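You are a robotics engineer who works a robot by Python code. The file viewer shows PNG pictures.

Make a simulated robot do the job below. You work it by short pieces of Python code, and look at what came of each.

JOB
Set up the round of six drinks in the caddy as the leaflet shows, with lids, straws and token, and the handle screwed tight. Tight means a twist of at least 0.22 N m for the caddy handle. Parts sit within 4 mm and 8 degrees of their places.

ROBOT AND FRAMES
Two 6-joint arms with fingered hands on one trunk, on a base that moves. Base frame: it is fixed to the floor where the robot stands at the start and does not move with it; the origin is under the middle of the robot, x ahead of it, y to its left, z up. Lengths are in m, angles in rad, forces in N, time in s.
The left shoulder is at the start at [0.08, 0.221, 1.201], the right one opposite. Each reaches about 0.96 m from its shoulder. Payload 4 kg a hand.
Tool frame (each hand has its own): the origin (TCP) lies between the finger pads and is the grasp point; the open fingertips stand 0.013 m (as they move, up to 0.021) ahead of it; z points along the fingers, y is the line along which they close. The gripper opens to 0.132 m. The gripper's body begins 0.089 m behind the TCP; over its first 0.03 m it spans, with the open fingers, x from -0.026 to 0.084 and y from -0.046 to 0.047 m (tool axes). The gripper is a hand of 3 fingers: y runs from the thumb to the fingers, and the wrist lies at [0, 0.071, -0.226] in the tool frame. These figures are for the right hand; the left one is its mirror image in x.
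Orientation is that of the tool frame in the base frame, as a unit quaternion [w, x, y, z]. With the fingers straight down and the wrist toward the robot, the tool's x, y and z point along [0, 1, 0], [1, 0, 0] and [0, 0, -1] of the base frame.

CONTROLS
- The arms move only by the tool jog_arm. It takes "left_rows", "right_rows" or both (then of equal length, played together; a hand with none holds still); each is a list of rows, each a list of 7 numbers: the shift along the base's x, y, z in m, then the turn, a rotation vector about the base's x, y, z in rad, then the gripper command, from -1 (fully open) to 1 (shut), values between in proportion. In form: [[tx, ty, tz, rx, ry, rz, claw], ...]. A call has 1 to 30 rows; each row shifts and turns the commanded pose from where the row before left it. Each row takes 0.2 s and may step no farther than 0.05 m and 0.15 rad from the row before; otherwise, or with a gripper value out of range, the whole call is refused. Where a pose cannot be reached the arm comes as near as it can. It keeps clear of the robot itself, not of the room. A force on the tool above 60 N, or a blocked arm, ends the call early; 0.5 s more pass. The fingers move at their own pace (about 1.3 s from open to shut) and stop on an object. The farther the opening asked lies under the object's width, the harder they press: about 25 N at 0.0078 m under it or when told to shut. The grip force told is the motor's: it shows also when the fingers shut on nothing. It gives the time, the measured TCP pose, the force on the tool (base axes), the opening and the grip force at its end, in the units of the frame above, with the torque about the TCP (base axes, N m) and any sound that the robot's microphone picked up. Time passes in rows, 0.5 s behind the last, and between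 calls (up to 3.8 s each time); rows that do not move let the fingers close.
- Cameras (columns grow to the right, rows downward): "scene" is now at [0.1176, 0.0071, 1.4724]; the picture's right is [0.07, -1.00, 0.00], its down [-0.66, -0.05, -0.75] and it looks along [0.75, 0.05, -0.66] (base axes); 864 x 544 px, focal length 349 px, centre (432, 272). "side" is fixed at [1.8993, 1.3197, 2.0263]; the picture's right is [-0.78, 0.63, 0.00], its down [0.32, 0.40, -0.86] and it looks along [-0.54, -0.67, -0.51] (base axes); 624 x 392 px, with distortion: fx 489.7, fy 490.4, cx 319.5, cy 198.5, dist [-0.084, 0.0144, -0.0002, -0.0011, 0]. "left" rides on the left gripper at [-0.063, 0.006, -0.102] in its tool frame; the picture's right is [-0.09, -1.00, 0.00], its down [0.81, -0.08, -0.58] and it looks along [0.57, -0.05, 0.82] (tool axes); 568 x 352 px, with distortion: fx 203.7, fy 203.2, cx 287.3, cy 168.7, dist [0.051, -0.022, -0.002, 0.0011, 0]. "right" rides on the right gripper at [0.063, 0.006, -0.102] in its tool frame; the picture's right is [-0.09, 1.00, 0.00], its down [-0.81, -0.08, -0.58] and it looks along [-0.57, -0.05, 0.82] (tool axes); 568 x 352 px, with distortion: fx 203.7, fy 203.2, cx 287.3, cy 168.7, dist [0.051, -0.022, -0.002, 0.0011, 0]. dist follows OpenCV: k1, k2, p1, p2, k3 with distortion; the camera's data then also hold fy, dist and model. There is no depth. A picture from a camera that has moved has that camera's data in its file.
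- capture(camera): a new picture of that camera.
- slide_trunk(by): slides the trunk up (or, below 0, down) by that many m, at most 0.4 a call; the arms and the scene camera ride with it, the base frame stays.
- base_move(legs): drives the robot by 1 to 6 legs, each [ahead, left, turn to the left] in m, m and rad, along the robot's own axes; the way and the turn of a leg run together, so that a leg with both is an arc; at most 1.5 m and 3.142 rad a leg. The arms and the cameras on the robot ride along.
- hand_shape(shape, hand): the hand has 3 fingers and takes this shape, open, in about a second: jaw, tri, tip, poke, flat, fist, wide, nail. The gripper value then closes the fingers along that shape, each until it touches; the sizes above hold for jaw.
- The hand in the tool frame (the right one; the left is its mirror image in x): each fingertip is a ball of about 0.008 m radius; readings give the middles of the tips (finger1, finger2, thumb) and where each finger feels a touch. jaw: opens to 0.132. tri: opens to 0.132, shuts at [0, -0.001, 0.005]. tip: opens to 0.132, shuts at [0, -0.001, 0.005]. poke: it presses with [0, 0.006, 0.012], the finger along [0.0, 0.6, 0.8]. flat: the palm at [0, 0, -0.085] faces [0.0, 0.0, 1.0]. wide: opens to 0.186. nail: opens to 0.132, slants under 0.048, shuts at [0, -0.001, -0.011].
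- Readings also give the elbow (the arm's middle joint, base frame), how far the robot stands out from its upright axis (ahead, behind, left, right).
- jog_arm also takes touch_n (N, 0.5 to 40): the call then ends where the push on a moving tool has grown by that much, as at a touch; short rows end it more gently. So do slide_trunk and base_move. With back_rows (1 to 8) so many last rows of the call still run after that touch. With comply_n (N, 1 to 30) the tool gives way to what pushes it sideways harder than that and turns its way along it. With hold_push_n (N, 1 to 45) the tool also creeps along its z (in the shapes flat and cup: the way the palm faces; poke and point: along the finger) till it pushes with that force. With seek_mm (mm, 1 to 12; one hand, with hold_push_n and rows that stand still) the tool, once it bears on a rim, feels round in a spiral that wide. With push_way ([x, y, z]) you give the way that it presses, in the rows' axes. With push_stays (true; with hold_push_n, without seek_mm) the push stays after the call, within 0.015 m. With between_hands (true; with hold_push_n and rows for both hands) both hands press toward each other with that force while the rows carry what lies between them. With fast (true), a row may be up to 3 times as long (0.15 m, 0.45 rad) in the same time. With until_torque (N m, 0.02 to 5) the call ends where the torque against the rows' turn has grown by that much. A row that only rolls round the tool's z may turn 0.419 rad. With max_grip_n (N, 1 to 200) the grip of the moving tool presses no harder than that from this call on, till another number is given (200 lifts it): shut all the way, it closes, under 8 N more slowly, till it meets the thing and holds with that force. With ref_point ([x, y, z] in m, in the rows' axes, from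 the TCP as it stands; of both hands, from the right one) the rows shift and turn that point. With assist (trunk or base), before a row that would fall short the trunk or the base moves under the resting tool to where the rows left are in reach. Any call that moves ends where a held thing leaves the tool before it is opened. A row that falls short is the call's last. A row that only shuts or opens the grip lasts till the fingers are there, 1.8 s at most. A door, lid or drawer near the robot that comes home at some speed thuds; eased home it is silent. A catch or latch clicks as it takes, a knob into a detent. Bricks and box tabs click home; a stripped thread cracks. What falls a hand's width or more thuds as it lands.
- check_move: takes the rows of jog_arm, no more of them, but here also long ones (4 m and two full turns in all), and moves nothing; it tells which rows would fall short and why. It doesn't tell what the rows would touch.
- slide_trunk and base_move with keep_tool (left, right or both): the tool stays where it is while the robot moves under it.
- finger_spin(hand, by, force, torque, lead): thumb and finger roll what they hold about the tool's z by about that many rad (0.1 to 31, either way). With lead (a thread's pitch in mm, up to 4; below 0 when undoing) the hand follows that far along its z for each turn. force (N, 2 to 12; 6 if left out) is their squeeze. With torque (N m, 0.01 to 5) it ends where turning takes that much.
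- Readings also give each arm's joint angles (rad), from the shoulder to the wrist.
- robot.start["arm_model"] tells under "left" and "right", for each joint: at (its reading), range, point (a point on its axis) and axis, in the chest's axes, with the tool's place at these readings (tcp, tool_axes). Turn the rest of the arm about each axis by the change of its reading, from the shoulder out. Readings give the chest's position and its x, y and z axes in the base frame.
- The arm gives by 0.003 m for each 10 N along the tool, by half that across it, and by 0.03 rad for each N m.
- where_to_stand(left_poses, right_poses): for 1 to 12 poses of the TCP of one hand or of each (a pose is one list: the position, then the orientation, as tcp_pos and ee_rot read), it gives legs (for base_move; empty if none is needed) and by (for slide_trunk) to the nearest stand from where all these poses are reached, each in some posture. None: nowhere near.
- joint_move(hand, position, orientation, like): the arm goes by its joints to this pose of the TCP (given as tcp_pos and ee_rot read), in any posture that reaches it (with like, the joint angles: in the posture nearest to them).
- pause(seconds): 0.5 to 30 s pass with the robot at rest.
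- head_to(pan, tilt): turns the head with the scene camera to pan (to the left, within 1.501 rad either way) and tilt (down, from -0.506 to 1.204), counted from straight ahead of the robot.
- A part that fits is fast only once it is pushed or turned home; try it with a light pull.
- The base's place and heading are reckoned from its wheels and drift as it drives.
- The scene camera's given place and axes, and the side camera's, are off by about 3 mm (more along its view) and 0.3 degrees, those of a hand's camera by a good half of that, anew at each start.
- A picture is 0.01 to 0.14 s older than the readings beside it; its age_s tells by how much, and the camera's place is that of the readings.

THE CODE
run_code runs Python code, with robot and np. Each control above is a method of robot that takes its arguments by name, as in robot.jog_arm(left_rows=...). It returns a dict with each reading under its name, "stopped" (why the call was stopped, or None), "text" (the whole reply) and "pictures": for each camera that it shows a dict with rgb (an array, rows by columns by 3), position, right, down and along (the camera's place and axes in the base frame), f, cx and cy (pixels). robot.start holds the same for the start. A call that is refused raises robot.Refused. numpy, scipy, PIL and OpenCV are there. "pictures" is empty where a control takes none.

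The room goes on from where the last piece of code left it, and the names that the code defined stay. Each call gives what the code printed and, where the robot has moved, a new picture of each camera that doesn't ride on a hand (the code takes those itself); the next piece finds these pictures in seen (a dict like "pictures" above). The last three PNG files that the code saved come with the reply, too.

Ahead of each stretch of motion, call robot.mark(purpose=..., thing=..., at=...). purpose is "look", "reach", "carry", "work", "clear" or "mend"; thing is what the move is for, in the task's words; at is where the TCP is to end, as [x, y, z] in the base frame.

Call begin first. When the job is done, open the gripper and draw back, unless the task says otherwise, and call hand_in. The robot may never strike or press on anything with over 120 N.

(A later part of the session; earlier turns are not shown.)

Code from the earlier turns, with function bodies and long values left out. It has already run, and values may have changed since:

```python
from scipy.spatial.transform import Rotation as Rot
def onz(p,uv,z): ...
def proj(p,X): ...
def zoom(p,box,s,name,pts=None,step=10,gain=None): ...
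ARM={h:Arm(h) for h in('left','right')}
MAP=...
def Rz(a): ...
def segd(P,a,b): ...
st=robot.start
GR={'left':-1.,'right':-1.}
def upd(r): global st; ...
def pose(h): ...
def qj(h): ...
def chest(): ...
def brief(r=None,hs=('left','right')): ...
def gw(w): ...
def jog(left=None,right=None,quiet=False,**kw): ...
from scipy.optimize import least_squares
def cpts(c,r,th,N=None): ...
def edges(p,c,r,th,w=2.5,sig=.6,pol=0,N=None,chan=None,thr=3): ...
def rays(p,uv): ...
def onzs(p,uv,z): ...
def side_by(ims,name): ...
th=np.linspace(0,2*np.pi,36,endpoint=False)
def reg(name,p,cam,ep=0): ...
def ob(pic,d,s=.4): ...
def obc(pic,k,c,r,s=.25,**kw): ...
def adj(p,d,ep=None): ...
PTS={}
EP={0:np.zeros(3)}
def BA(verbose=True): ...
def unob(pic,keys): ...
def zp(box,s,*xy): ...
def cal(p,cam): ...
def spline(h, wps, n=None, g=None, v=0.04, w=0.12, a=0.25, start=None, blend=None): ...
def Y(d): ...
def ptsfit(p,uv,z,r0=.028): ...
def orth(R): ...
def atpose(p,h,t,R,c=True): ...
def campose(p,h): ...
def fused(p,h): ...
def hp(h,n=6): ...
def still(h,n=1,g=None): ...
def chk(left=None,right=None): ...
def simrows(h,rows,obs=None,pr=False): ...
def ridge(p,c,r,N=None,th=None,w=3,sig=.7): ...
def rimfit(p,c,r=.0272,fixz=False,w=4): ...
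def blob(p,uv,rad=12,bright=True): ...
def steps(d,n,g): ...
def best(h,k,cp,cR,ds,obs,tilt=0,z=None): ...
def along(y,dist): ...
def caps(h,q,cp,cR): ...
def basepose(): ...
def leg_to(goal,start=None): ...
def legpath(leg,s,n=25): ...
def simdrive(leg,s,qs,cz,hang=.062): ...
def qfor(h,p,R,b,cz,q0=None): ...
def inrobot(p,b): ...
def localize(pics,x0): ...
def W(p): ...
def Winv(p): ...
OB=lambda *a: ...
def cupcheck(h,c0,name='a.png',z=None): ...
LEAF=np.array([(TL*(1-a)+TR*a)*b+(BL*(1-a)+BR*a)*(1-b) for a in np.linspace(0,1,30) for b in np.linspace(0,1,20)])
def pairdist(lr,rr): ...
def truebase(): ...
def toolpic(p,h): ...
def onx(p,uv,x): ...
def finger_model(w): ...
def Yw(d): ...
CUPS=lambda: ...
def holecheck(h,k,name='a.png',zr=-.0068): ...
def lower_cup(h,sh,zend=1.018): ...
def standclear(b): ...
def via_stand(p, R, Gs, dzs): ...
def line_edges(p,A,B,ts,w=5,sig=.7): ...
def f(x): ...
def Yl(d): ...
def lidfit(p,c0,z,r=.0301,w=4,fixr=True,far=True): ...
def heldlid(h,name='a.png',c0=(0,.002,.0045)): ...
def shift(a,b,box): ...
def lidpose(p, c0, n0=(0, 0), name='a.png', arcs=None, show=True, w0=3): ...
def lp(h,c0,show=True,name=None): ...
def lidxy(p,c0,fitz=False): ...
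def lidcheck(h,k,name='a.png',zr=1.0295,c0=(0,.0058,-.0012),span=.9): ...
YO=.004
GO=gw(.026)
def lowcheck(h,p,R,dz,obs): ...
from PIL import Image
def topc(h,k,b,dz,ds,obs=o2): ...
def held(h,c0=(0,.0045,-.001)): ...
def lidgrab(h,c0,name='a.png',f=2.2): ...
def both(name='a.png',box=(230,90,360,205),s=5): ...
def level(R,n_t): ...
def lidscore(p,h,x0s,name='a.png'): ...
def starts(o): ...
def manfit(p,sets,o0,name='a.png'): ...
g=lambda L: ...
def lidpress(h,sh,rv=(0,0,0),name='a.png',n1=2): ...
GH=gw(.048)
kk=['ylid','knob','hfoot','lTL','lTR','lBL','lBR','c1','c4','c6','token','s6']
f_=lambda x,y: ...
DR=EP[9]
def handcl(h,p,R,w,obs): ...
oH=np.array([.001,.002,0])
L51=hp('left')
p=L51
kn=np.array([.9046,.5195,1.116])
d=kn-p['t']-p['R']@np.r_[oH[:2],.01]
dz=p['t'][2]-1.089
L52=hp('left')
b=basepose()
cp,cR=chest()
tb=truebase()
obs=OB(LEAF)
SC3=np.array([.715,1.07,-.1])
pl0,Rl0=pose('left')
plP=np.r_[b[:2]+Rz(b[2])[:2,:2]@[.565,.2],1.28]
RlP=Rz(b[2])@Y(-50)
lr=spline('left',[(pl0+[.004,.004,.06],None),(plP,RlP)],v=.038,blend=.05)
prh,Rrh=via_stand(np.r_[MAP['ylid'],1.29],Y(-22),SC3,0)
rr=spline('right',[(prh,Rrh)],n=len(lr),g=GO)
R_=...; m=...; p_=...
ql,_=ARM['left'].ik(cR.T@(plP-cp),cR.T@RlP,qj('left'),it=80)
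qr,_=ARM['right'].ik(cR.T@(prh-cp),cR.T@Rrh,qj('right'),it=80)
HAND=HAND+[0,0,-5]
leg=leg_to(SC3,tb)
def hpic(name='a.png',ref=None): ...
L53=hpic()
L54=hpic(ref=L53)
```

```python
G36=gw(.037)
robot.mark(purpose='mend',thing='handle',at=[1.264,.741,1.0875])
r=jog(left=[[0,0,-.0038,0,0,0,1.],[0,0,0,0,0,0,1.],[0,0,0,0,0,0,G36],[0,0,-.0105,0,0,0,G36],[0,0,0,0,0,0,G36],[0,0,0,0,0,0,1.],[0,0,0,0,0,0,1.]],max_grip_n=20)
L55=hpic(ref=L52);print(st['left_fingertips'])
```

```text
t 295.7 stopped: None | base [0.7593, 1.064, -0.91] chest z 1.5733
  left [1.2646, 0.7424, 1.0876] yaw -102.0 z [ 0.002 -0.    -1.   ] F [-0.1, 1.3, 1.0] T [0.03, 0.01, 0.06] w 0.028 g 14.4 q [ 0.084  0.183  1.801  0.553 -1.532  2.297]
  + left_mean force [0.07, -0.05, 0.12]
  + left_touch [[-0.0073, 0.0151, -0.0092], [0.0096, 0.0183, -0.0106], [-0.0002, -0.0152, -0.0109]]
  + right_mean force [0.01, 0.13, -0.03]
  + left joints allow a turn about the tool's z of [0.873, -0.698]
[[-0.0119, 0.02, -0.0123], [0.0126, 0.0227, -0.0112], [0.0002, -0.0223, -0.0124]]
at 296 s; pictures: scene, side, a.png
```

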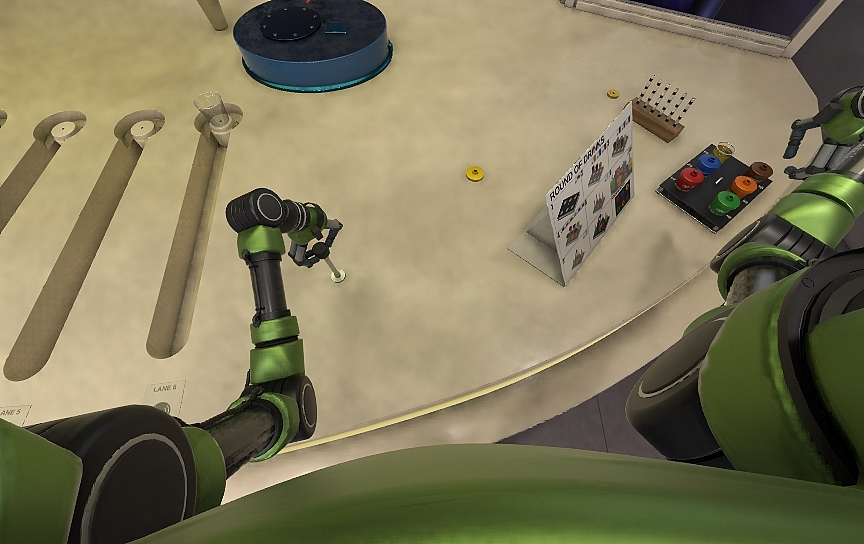

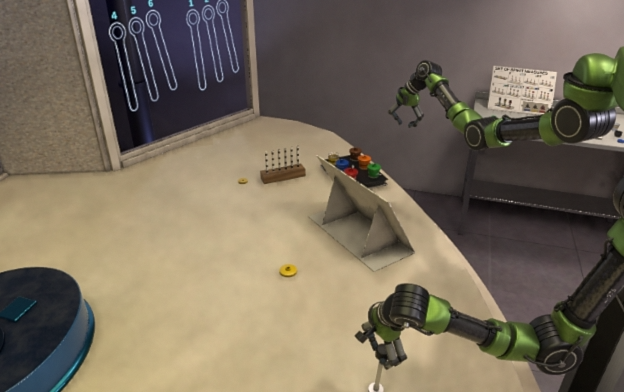

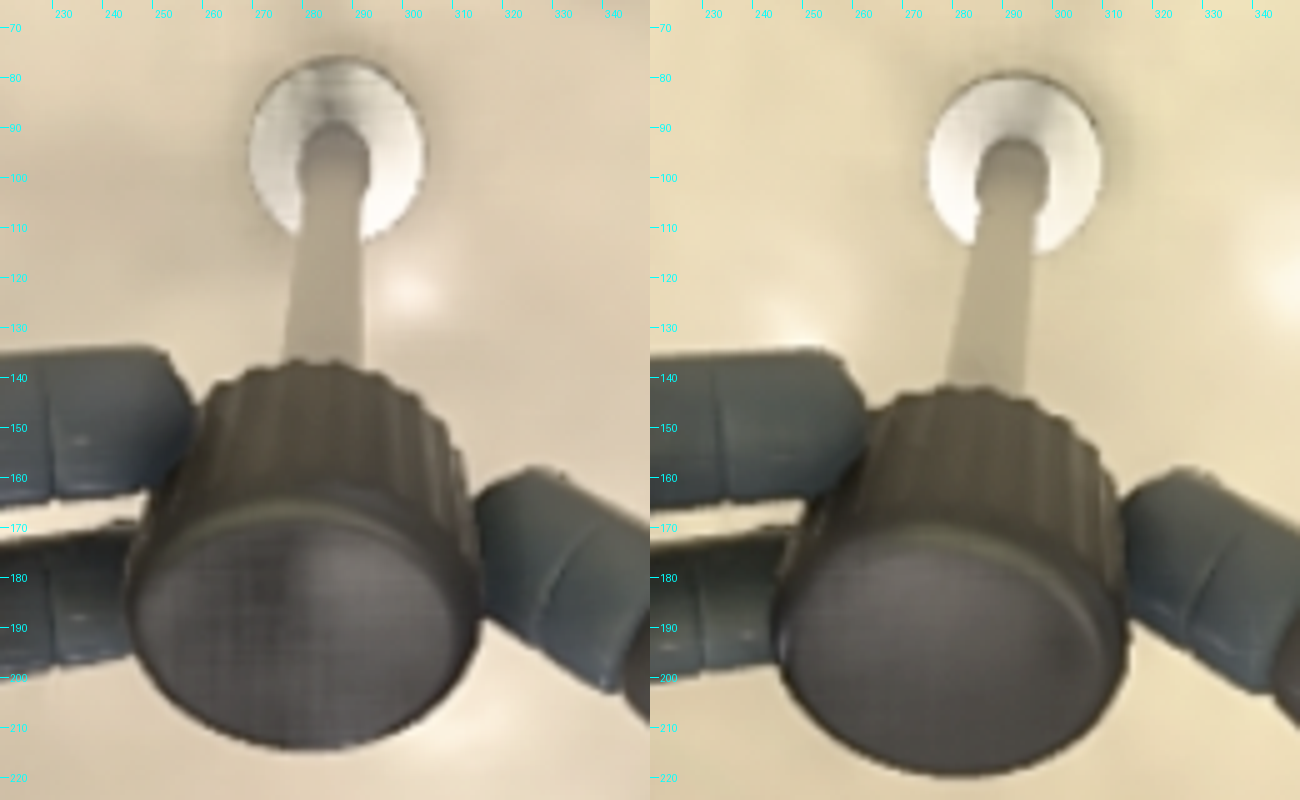

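```python
def knob(p,o0=(.002,.001,-.026),fo=(.003,-.004,.134),name=None):
    # far arc of the knob's top edge, near arc of its lower edge and the foot's rim, in tool axes
    t,R=p['t'],p['R'];cam=p['position']-t;a=np.arctan2(cam[1],cam[0]);x=t+R@np.array(o0)
    arcs=[(.0178,0,np.pi+np.linspace(-1.0,1.0,21)),(.0178,-.021,np.linspace(-.55,.55,15))]
    for it in range(3):
        E=[edges(p,x+[0,0,dz],r,a+tt,w=5 if it==0 else 2,thr=8) for r,dz,tt in arcs]
        f=lambda u:np.concatenate([(np.linalg.norm(onzs(p,e,u[2]+dz)[:,:2]-u[:2],axis=1)-r)*1000 for e,(r,dz,tt) in zip(E,arcs) if len(e)])
        s=least_squares(f,x,loss='cauchy',f_scale=.3,x_scale=.001);x=s.x
    y=t+R@np.array(fo);zf=x[2]-.159;y[2]=zf
    for it in range(3):
        e=edges(p,y,.02,a+np.linspace(-2.3,2.3,40),w=5 if it==0 else 1.5,thr=4)
        s2=least_squares(lambda u:(np.linalg.norm(onzs(p,e,zf)[:,:2]-u,axis=1)-.02)*1000,y[:2],loss='cauchy',f_scale=.3,x_scale=.001);y[:2]=s2.x
    print('knob',(R.T@(x-t)).round(4),np.median(np.abs(s.fun)).round(2),[len(e) for e in E],'foot',(R.T@(y-t)).round(4),np.median(np.abs(s2.fun)).round(2),'lean',((x-y)[:2]/.159).round(3))
    if name:zoom(p,(220,65,350,225),6,name,proj(p,np.r_[cpts(x,.0178,th),cpts(x-[0,0,.021],.0178,th),cpts(y,.02,th)]),gain=.7)
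    return x,y
knob(L52);knob(L53,(.002,.001,-.016),(.003,-.003,.144));knob(L54,(.002,.001,-.016),(.003,-.003,.144));knob(L55)
robot.mark(purpose='carry',thing='handle',at=[float(x) for x in plP])
jog(left=[[0,0,.008,0,0,0,1.],[0,0,.016,0,0,0,1.],[0,0,.016,0,0,0,1.]])
L56=hp('left');knob(L56,name='a.png');print(st['left_fingertips'])
```

```text
knob [ 0.0013  0.0019 -0.028 ] 0.14 [21, 15] foot [0.0023 0.0001 0.1309] 0.16 lean [ 0.009 -0.006]
knob [ 0.0021  0.0015 -0.0164] 0.13 [21, 15] foot [ 0.0041 -0.0043  0.1426] 0.3 lean [0.019 0.035]
knob [ 0.0019  0.0012 -0.0167] 0.12 [21, 15] foot [ 0.0039 -0.0054  0.1423] 0.31 lean [0.02  0.038]
knob [ 0.0033  0.0015 -0.0298] 0.16 [21, 15] foot [ 0.0047 -0.0067  0.1292] 0.27 lean [0.017 0.05 ]
t 297.5 stopped: None | base [0.7593, 1.064, -0.91] chest z 1.5734
  left [1.265, 0.742, 1.1269] yaw -102.0 z [ 0.002 -0.    -1.   ] F [0.7, 0.0, -1.9] T [-0.02, -0.01, 0.01] w 0.0271 g 19.8 q [ 0.084  0.222  1.869  0.553 -1.623  2.353]
  + left_touch [[-0.0069, 0.0141, -0.0078], [0.0086, 0.0179, -0.0091], [0.0002, -0.0168, -0.0124]]
  + left joints allow a turn about the tool's z of [0.698, -0.698]
knob [ 0.0035  0.0018 -0.0299] 0.17 [21, 15] foot [ 0.0013 -0.0093  0.1291] 0.45 lean [-0.     0.071]
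[[-0.0119, 0.02, -0.0123], [0.0126, 0.0227, -0.0112], [-0.0005, -0.0218, -0.0134]]
at 297 s; pictures: scene, side, a.png
```

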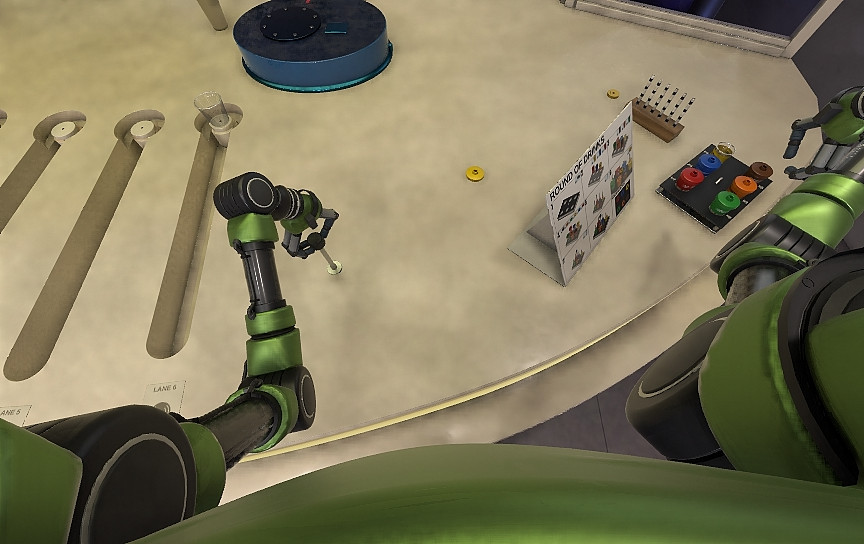

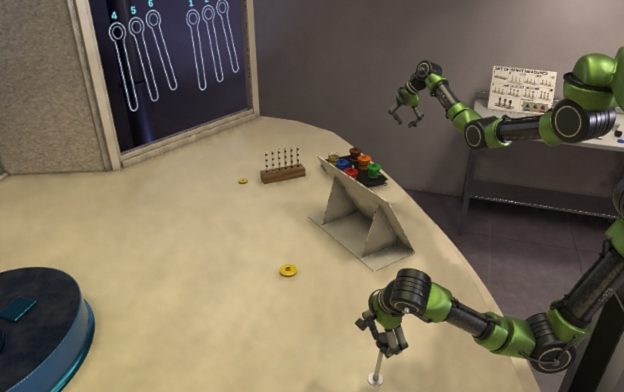

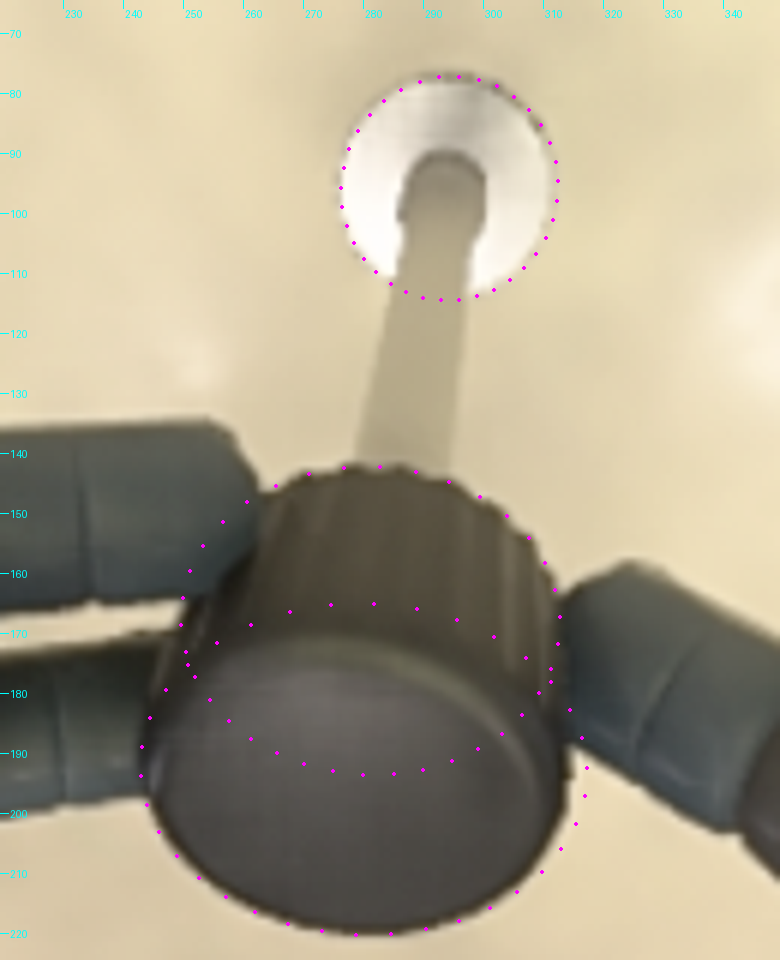

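```python
lr=spline('left',[(plP,None)],v=.04);jog(left=lr)
L57=hp('left');x,y=knob(L57,(.003,.002,-.029),(.001,-.009,.129))
assert (L57['R'].T@(x-L57['t']))[2]<-.028
robot.mark(purpose='reach',thing='yellow lid',at=[float(x) for x in W(np.r_[MAP['ylid'],.959])])
r=upd(robot.base_move(legs=[leg_to(SC3,truebase())]));brief(r,['right','left']);print(truebase())
L58=hp('left');knob(L58,(.003,.002,-.029),(.001,-.009,.129),name='a.png')
R58=hp('right');c0=np.r_[W(PTS['ylid'])[:2],.9605];uv=proj(R58,c0)[0];print(c0,uv)
zoom(R58,(170,0,500,200),3.6,'b.png',np.r_[proj(R58,cpts(c0,.0301,th)),proj(R58,W(np.array([PTS[k] for k in kk])))])
```

```text
t 299.1 stopped: None | base [0.7593, 1.064, -0.91] chest z 1.5734
  left [1.2656, 0.7371, 1.2809] yaw -102.0 z [ 0.002 -0.002 -1.   ] F [-0.4, -0.3, -0.9] T [-0.01, 0.0, 0.0] w 0.0269 g 19.4 q [ 0.079  0.464  2.037  0.602 -1.965  2.585]
  + left_touch [[-0.0071, 0.0135, -0.0082], [0.0091, 0.0177, -0.009], [0.0005, -0.0157, -0.0119]]
  + left joints allow a turn about the tool's z of [0.0, -0.524]
knob [ 0.0034  0.0015 -0.0298] 0.19 [21, 15] foot [ 0.0001 -0.0071  0.1292] 0.31 lean [-0.011  0.06 ]
t 301.9 stopped: None | base [0.7493, 1.0772, -0.175] chest z 1.5732
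  right [1.1207, 0.213, 1.2911] yaw -26.5 z [-0.002 -0.001 -1.   ] F [0.4, 0.6, 0.1] T [0.01, -0.02, -0.01] w 0.0266 g 0.0 q [ 0.979  0.99   1.045 -2.716  1.47  -0.616]
  left [1.3405, 1.178, 1.2792] yaw -59.9 z [ 0.004 -0.001 -1.   ] F [-0.5, 0.8, -0.7] T [0.02, 0.03, 0.01] w 0.0268 g 19.7 q [ 0.08   0.463  2.039  0.604 -1.967  2.585]
  + left_touch [[-0.0076, 0.0139, -0.0073], [0.0077, 0.0179, -0.0077], [0.0003, -0.0155, -0.0126]]
[ 0.7177  1.0673 -0.0849]
knob [ 0.0033  0.0012 -0.0297] 0.15 [21, 15] foot [-0.0011 -0.0075  0.1293] 0.26 lean [-0.055  0.033]
[1.1069 0.2068 0.9605] [290.5001  56.218 ]
at 302 s; pictures: scene, side, a.png, b.png
```

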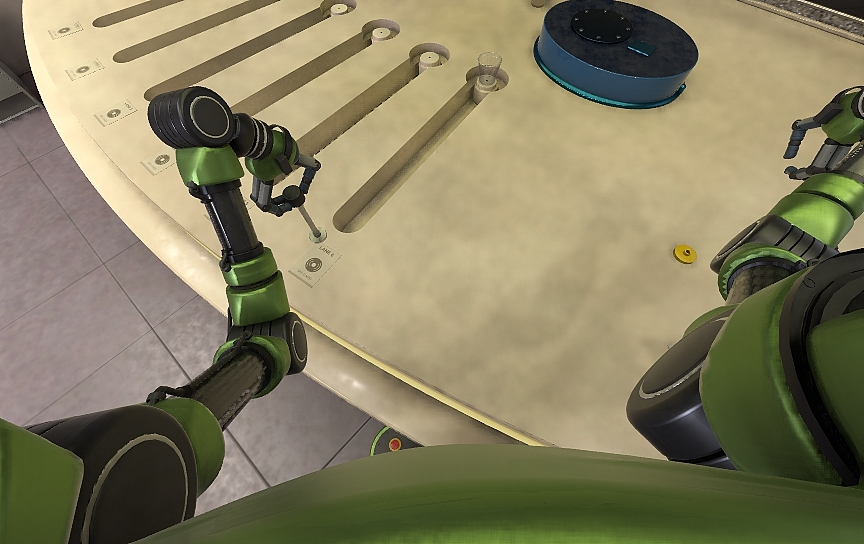

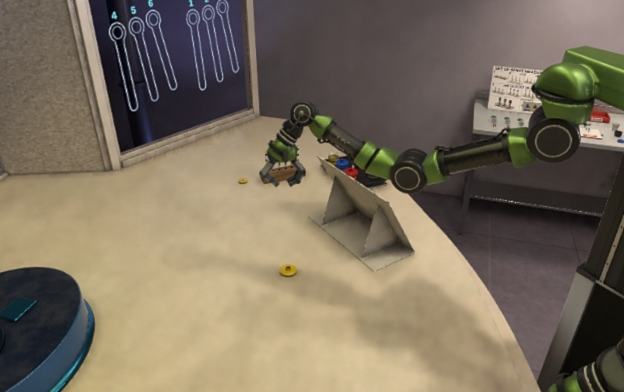

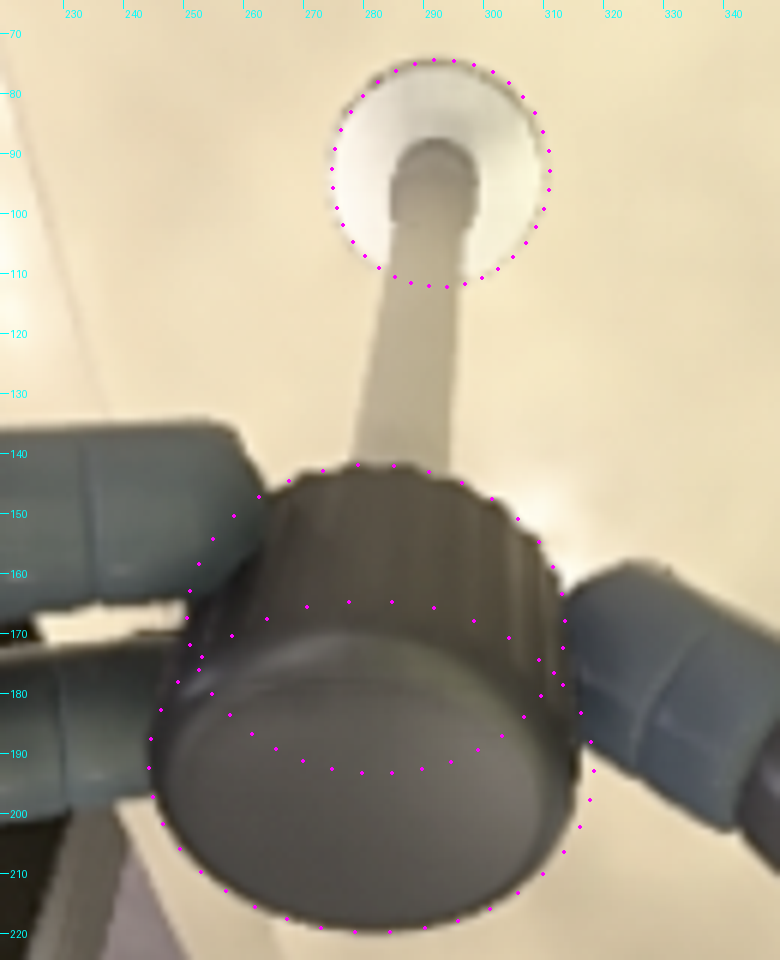

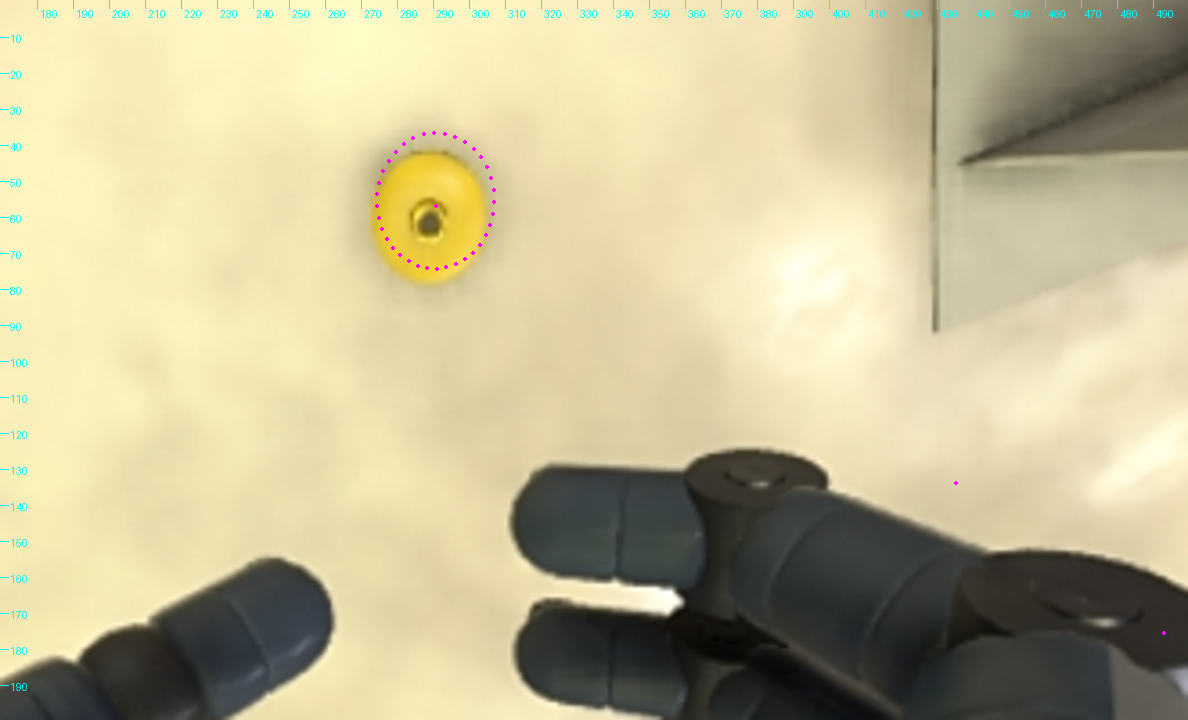

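```python
c=onz(R58,(288.7,60.3),.9605);c,m,n=lidxy(R58,c);print(c,m,n)
b=basepose();v0=c0[:2]-b[:2];v1=c[:2]-b[:2];dth=np.arctan2(*v0[::-1])-np.arctan2(*v1[::-1]);print(dth,np.linalg.norm(v0)-np.linalg.norm(v1))
tb=truebase();DR=np.r_[0,0,DR[2]+dth];DR[:2]=tb[:2]-Rz(DR[2])[:2,:2]@b[:2];DR[:2]+=PTS['ylid'][:2]-Winv(c)[:2];EP[10]=DR.copy();print(DR,truebase())
obs=OB(LEAF);cp,cR=chest()
for DZ in(.12,.14,.16):
  for yw in(-30,-26.5,-22):
    Rg=Y(yw);print(DZ,yw,end=' ');lowcheck('right',np.r_[c[:2],.959]-Rg@[0,YO,0],Rg,DZ,obs)
```

```text
[1.1134 0.2113 0.9605] 0.17 [21, 14]
-0.008230674241755276 0.0016488697906992256
[ 0.0597 -0.0691  0.0819] [ 0.7184  1.0658 -0.0931]
0.12 -30 at grasp [ 0.98  0.91  0.57 -2.66  0.95 -0.81] err 0.0000 wd 0.709 clear 0.063 other arm 0.811
0.12 -26.5 at grasp [ 0.98  0.93  0.53 -2.61  0.96 -0.89] err 0.0000 wd 0.711 clear 0.061 other arm 0.811
0.12 -22 at grasp [ 0.99  0.96  0.47 -2.56  0.98 -1.  ] err 0.0000 wd 0.715 clear 0.059 other arm 0.811
0.14 -30 at grasp [ 0.98  0.89  0.67 -2.68  1.02 -0.77] err 0.0000 wd 0.702 clear 0.065 other arm 0.812
0.14 -26.5 at grasp [ 0.98  0.91  0.64 -2.64  1.03 -0.84] err 0.0000 wd 0.704 clear 0.062 other arm 0.812
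0.14 -22 at grasp [ 0.99  0.93  0.6  -2.6   1.06 -0.94] err 0.0000 wd 0.708 clear 0.059 other arm 0.812
0.16 -30 at grasp [ 0.98  0.88  0.75 -2.7   1.08 -0.73] err 0.0000 wd 0.695 clear 0.069 other arm 0.813
0.16 -26.5 at grasp [ 0.98  0.89  0.72 -2.66  1.1  -0.81] err 0.0000 wd 0.697 clear 0.066 other arm 0.813
0.16 -22 at grasp [ 0.99  0.91  0.68 -2.61  1.12 -0.9 ] err 0.0000 wd 0.701 clear 0.063 other arm 0.813
at 302 s; pictures: none, as the robot has not moved
```

```python
DZ=.135;Rg=Y(-26.5);pg=np.r_[c[:2],.977+DZ]-Rg@[0,YO,0]
rr=spline('right',[(pg,Rg)],g=GO,v=.044);simrows('right',rr,obs);assert chk(None,rr)
jog(right=rr)
r=upd(robot.slide_trunk(by=-(pose('right')[0][2]-.977)));brief(r,['right','left'])
R59=lidgrab('right',c,f=2.5)
knob(hp('left'),(.003,.002,-.029),(.001,-.008,.129));
```

```text
right 6 rows (np.float64(0.037), np.float64(0.0)) joint margin 0.14 clear 0.112 ikerr 0.0000 arm low 1.283 [ 0.98  0.9   0.7  -2.65  1.07 -0.82]
t 303.6 stopped: None | base [0.7493, 1.0772, -0.175] chest z 1.5732
  right [1.1169, 0.2095, 1.1099] yaw -26.5 z [-0.002 -0.001 -1.   ] F [0.0, 0.0, 0.4] T [0.03, -0.01, -0.01] w 0.0266 g 0.1 q [ 0.988  0.892  0.703 -2.651  1.079 -0.826]
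  + left_touch [[-0.0066, 0.0143, -0.0068], [0.0083, 0.0183, -0.0078], [0.0003, -0.0162, -0.0115]]
  + right joints allow a turn about the tool's z of [0.175, -0.349]
t 305.8 stopped: None | base [0.7493, 1.0772, -0.175] chest z 1.4415
  right [1.1168, 0.2094, 0.9768] yaw -26.5 z [-0.002 -0.001 -1.   ] F [-0.8, -0.2, 0.3] T [-0.05, 0.03, 0.03] w 0.0266 g 0.0 q [ 0.988  0.894  0.696 -2.649  1.073 -0.827]
  left [1.3411, 1.1768, 1.1478] yaw -59.9 z [ 0.004 -0.001 -1.   ] F [0.0, -0.5, -1.5] T [-0.02, 0.01, -0.01] w 0.0271 g 20.1 q [ 0.079  0.461  2.037  0.602 -1.963  2.583]
  + left_touch [[-0.0068, 0.0138, -0.0081], [0.0079, 0.0174, -0.0073], [0.0004, -0.0173, -0.0119]]
lid [1.1133 0.2113 0.9605] 0.1 [18, 14] tool [-0.0006  0.0032  0.0165] tcp [1.1159 0.2094 0.977 ]
corr [ 0.0008 -0.0002]
t 307.9 stopped: stopped in row 6 (right hand): the force on the tool changed by as much as was asked; the commanded pose now lies on the row's line, as far along as the tool got | base [0.7493, 1.0772, -0.175] chest z 1.4415
  right [1.1165, 0.2079, 0.9607] yaw -26.5 z [-0.002 -0.001 -1.   ] F [0.8, -0.2, 2.1] T [-0.03, -0.04, 0.01] w 0.0253 g 0.1 q [ 0.988  0.913  0.606 -2.628  1.011 -0.867]
  + left_touch [[-0.0071, 0.014, -0.0067], [0.0085, 0.0168, -0.0075], [0.0004, -0.0174, -0.0125]]
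  + right_touch [None, None, [-0.0013, -0.0206, -0.0009]]
  + right joints allow a turn about the tool's z of [0.175, -0.175]
  + stopped in row 6 (right hand) the force on the tool changed by as much as was asked; the commanded pose now lies on the row's line, as far along as the tool got
t 309.5 stopped: None | base [0.7492, 1.0772, -0.175] chest z 1.4415
  right [1.1169, 0.2092, 0.9586] yaw -26.5 z [-0.002 -0.001 -1.   ] F [-0.1, -0.5, 2.2] T [-0.01, 0.01, 0.02] w 0.0116 g 2.6 q [ 0.986  0.911  0.607 -2.63   1.011 -0.866]
  + left_mean force [0.16, -0.19, -1.2]
  + left_touch [[-0.0069, 0.0141, -0.0071], [0.008, 0.0167, -0.0071], [0.0006, -0.0177, -0.0104]]
  + right_mean force [-0.03, -0.22, 2.56]
  + right_touch [[0.0072, 0.0116, -0.0038], [-0.0059, 0.0121, -0.0048], [-0.0022, -0.0055, -0.0079]]
  + right joints allow a turn about the tool's z of [0.175, -0.175]
[[0.0119, 0.0162, -0.0112], [-0.0122, 0.0176, -0.0109], [-0.0001, -0.0102, -0.013]]
held [-0.0003  0.0062 -0.0023] 0.07 [19, 12]
knob [ 0.0033  0.0004 -0.0296] 0.17 [21, 15] foot [ 0.0014 -0.0016  0.1294] 0.47 lean [-0.02   0.006]
at 309 s; pictures: scene, side, a.png
```

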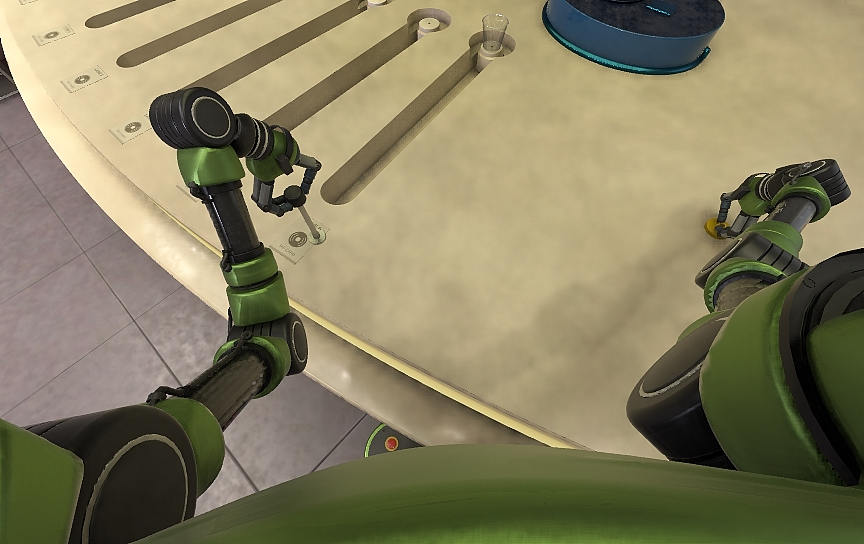

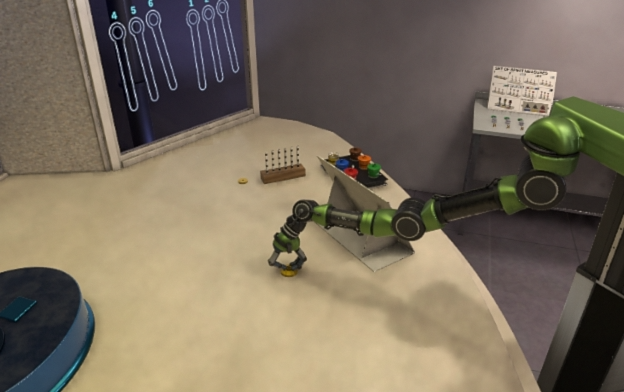

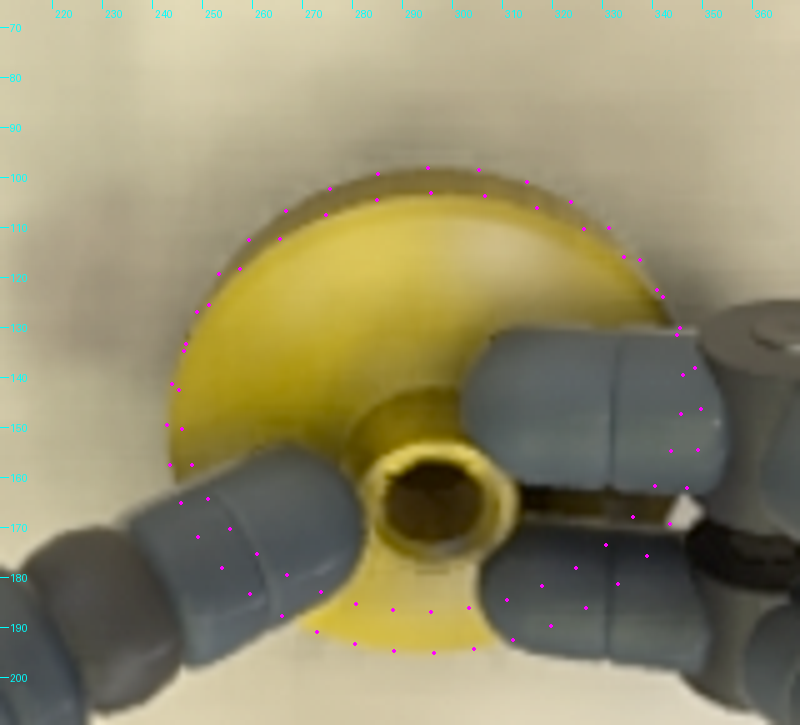

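```python
b=basepose();tb=truebase();cpT=np.r_[chest()[0][:2],1.5735];cR=chest()[1]
MR=np.array([.10,-.085,.03])
prp=np.r_[b[:2]+Rz(b[2])[:2,:2]@[.63,-.38],1.30];Rrp=Rz(b[2])@Y(22)
qr,e=ARM['right'].ik(cR.T@(prp-cpT),cR.T@Rrp,[.3,.7,1.5,-2.7,1.6,-.6],it=80);print(qr,e)
for mid in(None,np.array([.30,.57,-.2]),np.array([.31,.56,-.04])):
    pth=[tb]+([mid] if mid is not None else [])+[MR]
    for a_,b_ in zip(pth,pth[1:]):
        leg=leg_to(b_,a_);simdrive(leg,a_,{'left':qj('left'),'right':qr},1.574,hang=.02);print(np.array([standclear(x) for x in legpath(leg,a_)]).min(0))
        print('   handle foot to leaflet %.3f'%min(segd(LEAF,np.r_[x[:2]+Rz(x[2])[:2,:2]@[.565,.2],1.145],np.r_[x[:2]+Rz(x[2])[:2,:2]@[.565,.2],1.3])-.02 for x in legpath(leg,a_)))
```

```text
[ 0.3654  0.6569  1.7429 -2.6734  1.8209 -0.4975] 2.998054524190956e-07
leg [-0.582 -1.17   0.123] centre-edge 0.169 base-foot -0.009 column-ledge 0.033 {'left': 0.052, 'right': 0.036}
[0.032 0.03 ]
   handle foot to leaflet 0.007
leg [-0.342 -0.552 -0.107] centre-edge 0.208 base-foot 0.023 column-ledge 0.060 {'left': 0.191, 'right': 0.061}
[0.067 0.057]
   handle foot to leaflet 0.215
leg [-0.144 -0.671  0.23 ] centre-edge 0.237 base-foot 0.084 column-ledge 0.122 {'left': 0.072, 'right': 0.061}
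[0.11  0.119]
   handle foot to leaflet 0.033
leg [-0.374 -0.532  0.053] centre-edge 0.209 base-foot 0.023 column-ledge 0.060 {'left': 0.274, 'right': 0.066}
[0.067 0.057]
   handle foot to leaflet 0.296
leg [-0.207 -0.646  0.07 ] centre-edge 0.235 base-foot 0.075 column-ledge 0.115 {'left': 0.082, 'right': 0.065}
[0.105 0.112]
   handle foot to leaflet 0.045
at 309 s; pictures: none, as the robot has not moved
```

```python
MR=np.array([.095,-.08,.03]);mid=np.array([.235,.6,-.03])
legs=[leg_to(mid,tb),leg_to(MR,mid)]
for leg,a_ in zip(legs,[tb,mid]):
    simdrive(leg,a_,{'left':qj('left'),'right':qr},1.574,hang=.02);print(np.array([standclear(x) for x in legpath(leg,a_)]).min(0))
    print('   handle foot to leaflet %.3f'%min(segd(LEAF,np.r_[x[:2]+Rz(x[2])[:2,:2]@[.565,.2],1.145],np.r_[x[:2]+Rz(x[2])[:2,:2]@[.565,.2],1.3])-.02 for x in legpath(leg,a_)))
robot.mark(purpose='carry',thing='yellow lid',at=[float(x) for x in W(np.r_[MAP['h3'],1.061])])
r=upd(robot.slide_trunk(by=.133));brief(r,['right'])
p0,R0=pose('right')
rr=spline('right',[(p0+[.03,.06,.1],None),(prp,Rrp)],v=.042,blend=.08);simrows('right',rr,OB(LEAF));assert chk(None,rr)
jog(right=rr)
held('right');knob(hp('left'),(.003,.001,-.029),(.001,-.003,.129));
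```

```text
leg [-0.454 -0.495  0.063] centre-edge 0.209 base-foot 0.023 column-ledge 0.060 {'left': 0.32, 'right': 0.06}
[0.067 0.057]
   handle foot to leaflet 0.339
leg [-0.14 -0.68  0.06] centre-edge 0.243 base-foot 0.089 column-ledge 0.128 {'left': 0.124, 'right': 0.061}
[0.116 0.125]
   handle foot to leaflet 0.085
t 311.8 stopped: None | base [0.7493, 1.0772, -0.175] chest z 1.5755
  right [1.1162, 0.2094, 1.0905] yaw -26.5 z [-0.002 -0.001 -1.   ] F [0.5, -0.4, 0.1] T [0.03, -0.01, 0.05] w 0.0109 g 2.0 q [ 0.988  0.908  0.613 -2.63   1.012 -0.866]
  + left_touch [[-0.0074, 0.0141, -0.007], [0.0078, 0.0168, -0.0073], [-0.0004, -0.0165, -0.0106]]
  + right_touch [[0.007, 0.0109, -0.0046], [-0.0061, 0.0122, -0.0069], [-0.0026, -0.0054, -0.0097]]
right 16 rows (np.float64(0.039), np.float64(0.069)) joint margin 0.12 clear 0.109 ikerr 0.0000 arm low 1.231 [ 0.36  0.65  1.74 -2.68  1.82 -0.5 ]
t 312.8 stopped: stopped in row 4 (right hand): the held thing left the tool; the commanded pose is now the measured one | base [0.7493, 1.0773, -0.175] chest z 1.5756
  right [1.1225, 0.221, 1.1099] yaw -26.5 z [-0.004 -0.    -1.   ] F [-0.5, 0.3, -0.4] T [0.03, 0.0, 0.01] w 0.0 g 0.1 q [ 0.972  0.855  0.766 -2.665  1.096 -0.796]
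  + left_touch [[-0.0065, 0.0134, -0.0069], [0.0077, 0.0175, -0.0075], [0.0003, -0.0168, -0.0097]]
  + right joints allow a turn about the tool's z of [0.175, -0.349]
  + heard thud
  + stopped in row 4 (right hand) the held thing left the tool; the commanded pose is now the measured one
Traceback (most recent call last):
  File "code135", line 11, in <module>
    held('right');knob(hp('left'),(.003,.001,-.029),(.001,-.003,.129));
    ~~~~^^^^^^^^^
  File "code101", line 13, in held
    p=hp(h);c,m,n=lidxy(p,p['t']+p['R']@np.array(c0),True);c,m,n=lidxy(p,c,True);o=p['R'].T@(c-p['t']);print(h,'held',o,m,n);return o
                  ~~~~~^^^^^^^^^^^^^^^^^^^^^^^^^^^^^^^^^^^
  File "code74", line 14, in lidxy
    s=least_squares(f,x,loss='cauchy',f_scale=.15,x_scale=.001);x[:2]=s.x[:2]
  File "code74", line 13, in f
    return np.concatenate([(np.linalg.norm(onzs(p,e,z+dz)[:,:2]-u[:2],axis=1)-r)*1000 for e,(r,dz,t) in zip(E,arcs) if len(e)])
           ~~~~~~~~~~~~~~^^^^^^^^^^^^^^^^^^^^^^^^^^^^^^^^^^^^^^^^^^^^^^^^^^^^^^^^^^^^^^^^^^^^^^^^^^^^^^^^^^^^^^^^^^^^^^^^^^^^^^
ValueError: need at least one array to concatenate
at 313 s; pictures: scene, side
```

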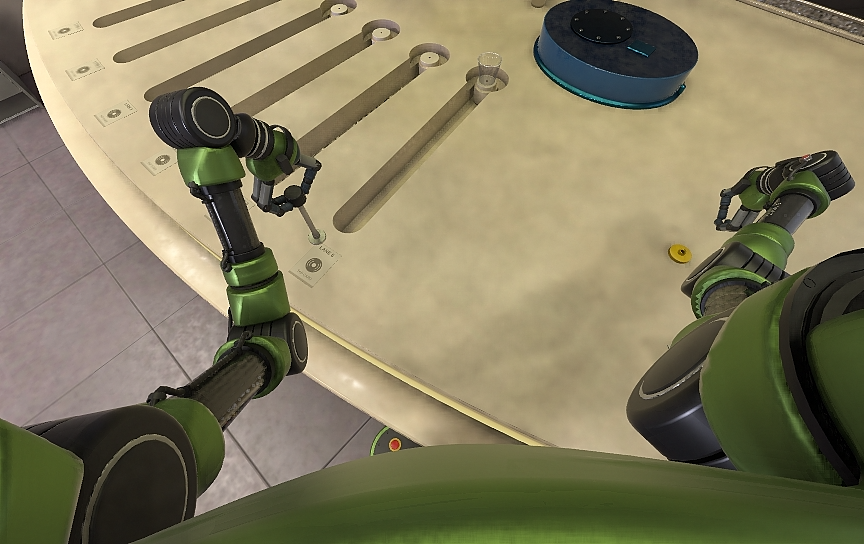

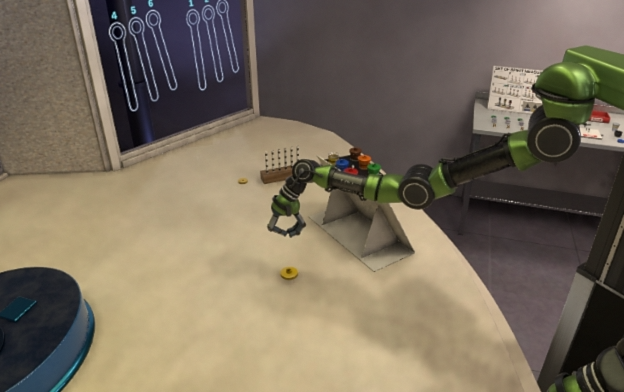

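```python
GR['right']=1.
R60=hp('right');c=np.array([1.12,.22,.9605]);zoom(R60,(200,20,380,200),5,'a.png',proj(R60,cpts(np.array([1.1133,.2113,.9605]),.0301,th)),gain=.7)
knob(hp('left'),(.003,.001,-.029),(.001,-.003,.129));print(pose('right'),qj('right'))
```

```text
knob [ 0.0033  0.0005 -0.0297] 0.16 [21, 15] foot [-0.0011 -0.0016  0.1293] 0.34 lean [-0.033 -0.002]
(array([1.1225, 0.221 , 1.1099]), array([[-0.4462, -0.8949, -0.0045],
       [-0.8949,  0.4462, -0.0004],
       [ 0.0023,  0.0038, -1.    ]])) [ 0.972  0.855  0.766 -2.665  1.096 -0.796]
at 313 s; pictures: a.png
```

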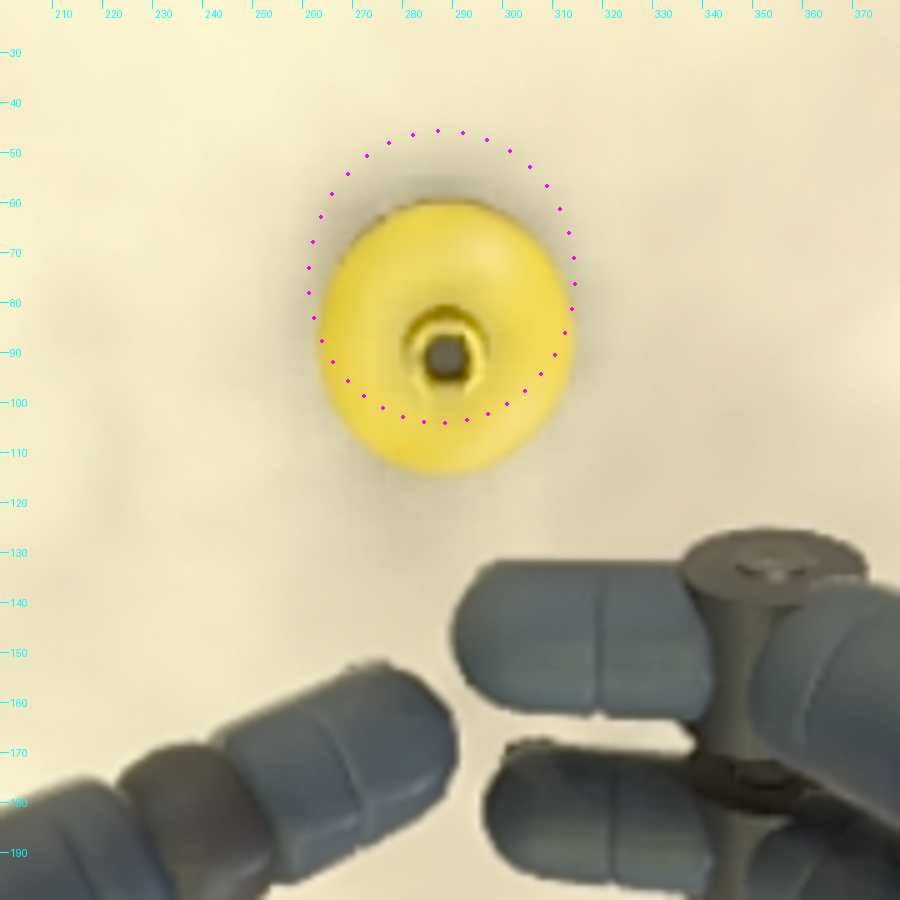

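```python
c=onz(R60,(288.3,87.5),.9605);c,m,n=lidxy(R60,c);print(c,m,n)
t,R=R60['t'],R60['R'];d=c-t-R@[-.0003,.0035,0];print(d)
lowcheck('right',np.r_[c[:2],.959]-R@[0,YO,0],R,.133,OB(LEAF))
robot.mark(purpose='mend',thing='yellow lid',at=[float(c[0]),float(c[1]),.959])
jog(right=[[float(d[0]),float(d[1]),0,0,0,0,GO]],quiet=True)
r=upd(robot.slide_trunk(by=-(pose('right')[0][2]-.977)));brief(r,['right'])
YO=.0035
R61=lidgrab('right',c,f=4.5)
```

```text
[1.1197 0.2233 0.9605] 0.22 [15, 14]
[ 0.0008  0.0014 -0.1488]
at grasp [ 0.96  0.86  0.7  -2.66  1.04 -0.82] err 0.0000 wd 0.700 clear 0.070 other arm 0.809
t 316.0 stopped: None | base [0.7493, 1.0772, -0.175] chest z 1.4426
  right [1.1211, 0.2214, 0.9762] yaw -26.5 z [-0.003 -0.002 -1.   ] F [-0.2, 0.5, 0.2] T [0.01, 0.01, -0.03] w 0.026 g 0.1 q [ 0.972  0.848  0.78  -2.667  1.1   -0.791]
  + left_touch [[-0.0068, 0.0135, -0.0066], [0.008, 0.0166, -0.007], [0.0003, -0.0165, -0.0113]]
lid [1.1187 0.2229 0.9605] 0.1 [19, 14] tool [-0.0006  0.0029  0.0162] tcp [1.1211 0.2211 0.9767]
corr [ 0.0006 -0.    ]
t 317.9 stopped: stopped in row 6 (right hand): the force on the tool changed by as much as was asked; the commanded pose now lies on the row's line, as far along as the tool got | base [0.7493, 1.0772, -0.175] chest z 1.4425
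  right [1.124, 0.222, 0.9593] yaw -26.5 z [-0.002 -0.001 -1.   ] F [0.0, 0.6, 1.1] T [-0.01, -0.02, -0.03] w 0.026 g 0.0 q [ 0.97   0.857  0.714 -2.653  1.047 -0.82 ]
  + left_touch [[-0.0072, 0.0139, -0.0071], [0.0081, 0.0169, -0.007], [-0.0005, -0.0167, -0.0107]]
  + right_touch [None, None, [-0.001, -0.0211, -0.0002]]
  + right joints allow a turn about the tool's z of [0.175, -0.349]
  + stopped in row 6 (right hand) the force on the tool changed by as much as was asked; the commanded pose now lies on the row's line, as far along as the tool got
t 319.8 stopped: None | base [0.7493, 1.0772, -0.175] chest z 1.4426
  right [1.1222, 0.2209, 0.959] yaw -26.5 z [-0.003 -0.002 -1.   ] F [0.3, 0.9, 2.8] T [0.0, 0.02, 0.0] w 0.0102 g 4.4 q [ 0.97   0.859  0.707 -2.653  1.042 -0.824]
  + left_mean force [0.08, 0.04, -1.27]
  + left_touch [[-0.0077, 0.0142, -0.0073], [0.0081, 0.0166, -0.0067], [0.0002, -0.0168, -0.0111]]
  + right_mean force [-0.1, 0.21, 2.34]
  + right_touch [[0.0075, 0.0123, -0.005], [-0.0064, 0.0081, -0.0091], [0.0014, -0.0063, -0.0081]]
  + right joints allow a turn about the tool's z of [0.175, -0.349]
[[0.012, 0.0165, -0.0105], [-0.0124, 0.0122, -0.0114], [0.0004, -0.0115, -0.0128]]
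held [-0.001   0.0042 -0.0014] 0.21 [18, 7]
at 320 s; pictures: scene, side, a.png
```

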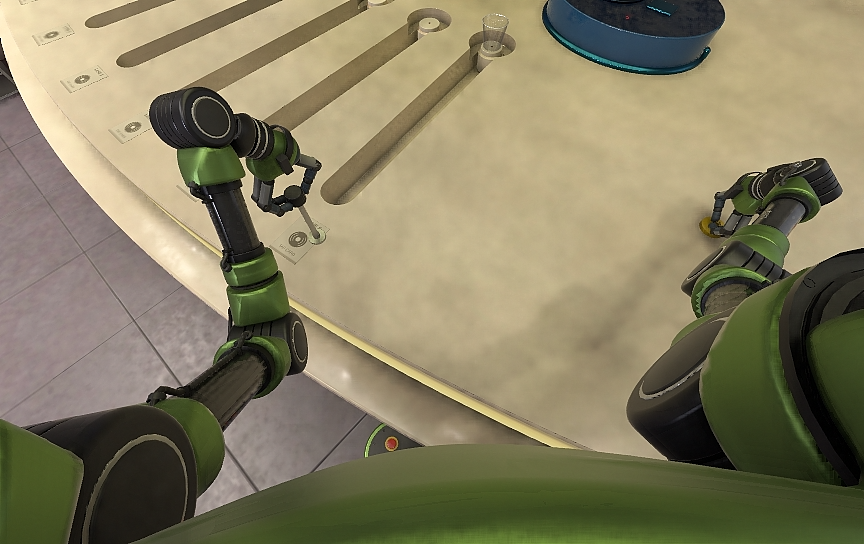

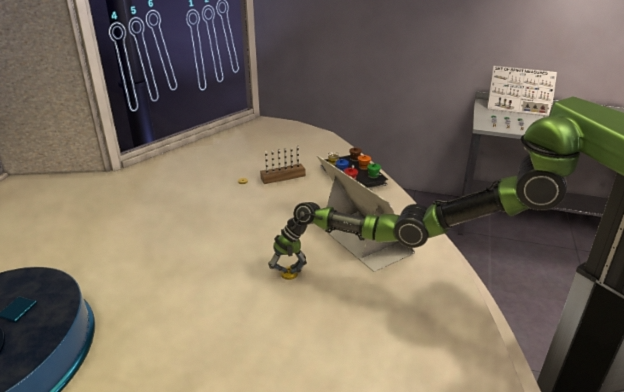

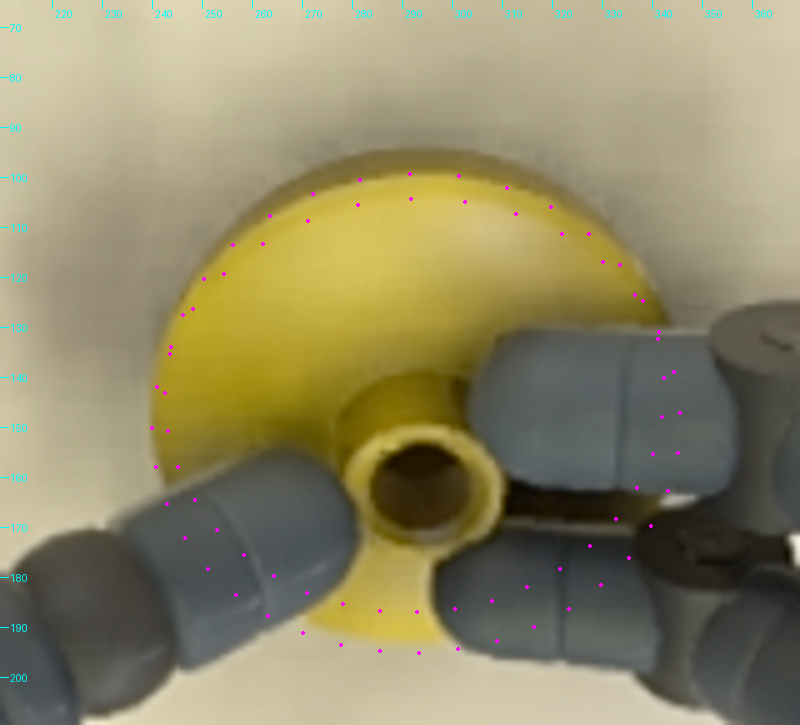

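```python
def ylook(ref=None,name='a.png',o0=(.002,.0045,-.002)):
    p=hp('right');c_,N_,_=lidpose(p,p['t']+p['R']@np.array(o0),show=False,w0=2.5)
    if ref is not None:
        a=zoom(ref,(230,85,355,205),5,None,gain=.8);b_=zoom(p,(230,85,355,205),5,None,gain=.8)
        im=Image.new('RGB',(a.width*2,a.height));im.paste(a,(0,0));im.paste(b_,(a.width,0));im.save(name)
    return p
R62=ylook()
robot.mark(purpose='carry',thing='yellow lid',at=[float(x) for x in W(np.r_[MAP['h3'],1.061])])
jog(right=steps([0,0,.016],4,1.)+still('right',3,1.));print(st['right_fingertips'])
R63=ylook(R62)
```

```text
lid centre [1.1171 0.2219 0.9609] tool [ 0.0018  0.0047 -0.0017] normal [-0.0138 -0.0229  0.9996] tilt 1.5 normal in tool [ 0.0294  0.004  -0.9996] res 0.08 [15, 16, 12, 6]
t 321.2 stopped: None | base [0.7493, 1.0772, -0.175] chest z 1.4425
  right [1.1226, 0.2222, 0.9729] yaw -26.5 z [-0.002 -0.001 -1.   ] F [0.4, -0.8, -0.3] T [0.01, -0.01, 0.01] w 0.0094 g 4.8 q [ 0.969  0.846  0.773 -2.667  1.091 -0.794]
  + left_mean force [0.05, -0.06, -1.24]
  + left_touch [[-0.0071, 0.0138, -0.0086], [0.0074, 0.0181, -0.0073], [-0.0004, -0.0159, -0.0128]]
  + right_mean force [-0.04, 0.34, -0.16]
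  + right_touch [[0.0069, 0.0119, -0.0063], [-0.0056, 0.0088, -0.0107], [0.0016, -0.0046, -0.0094]]
  + right joints allow a turn about the tool's z of [0.175, -0.524]
[[0.012, 0.0165, -0.0105], [-0.0123, 0.0103, -0.0112], [0.0004, -0.0115, -0.0128]]
lid centre [1.1169 0.2223 0.9754] tool [ 0.0019  0.0046 -0.0019] normal [-0.0135  0.0035  0.9999] tilt 0.8 normal in tool [ 0.0044  0.0151 -0.9999] res 0.1 [14, 15, 12, 10]
at 321 s; pictures: scene, side, a.png
```

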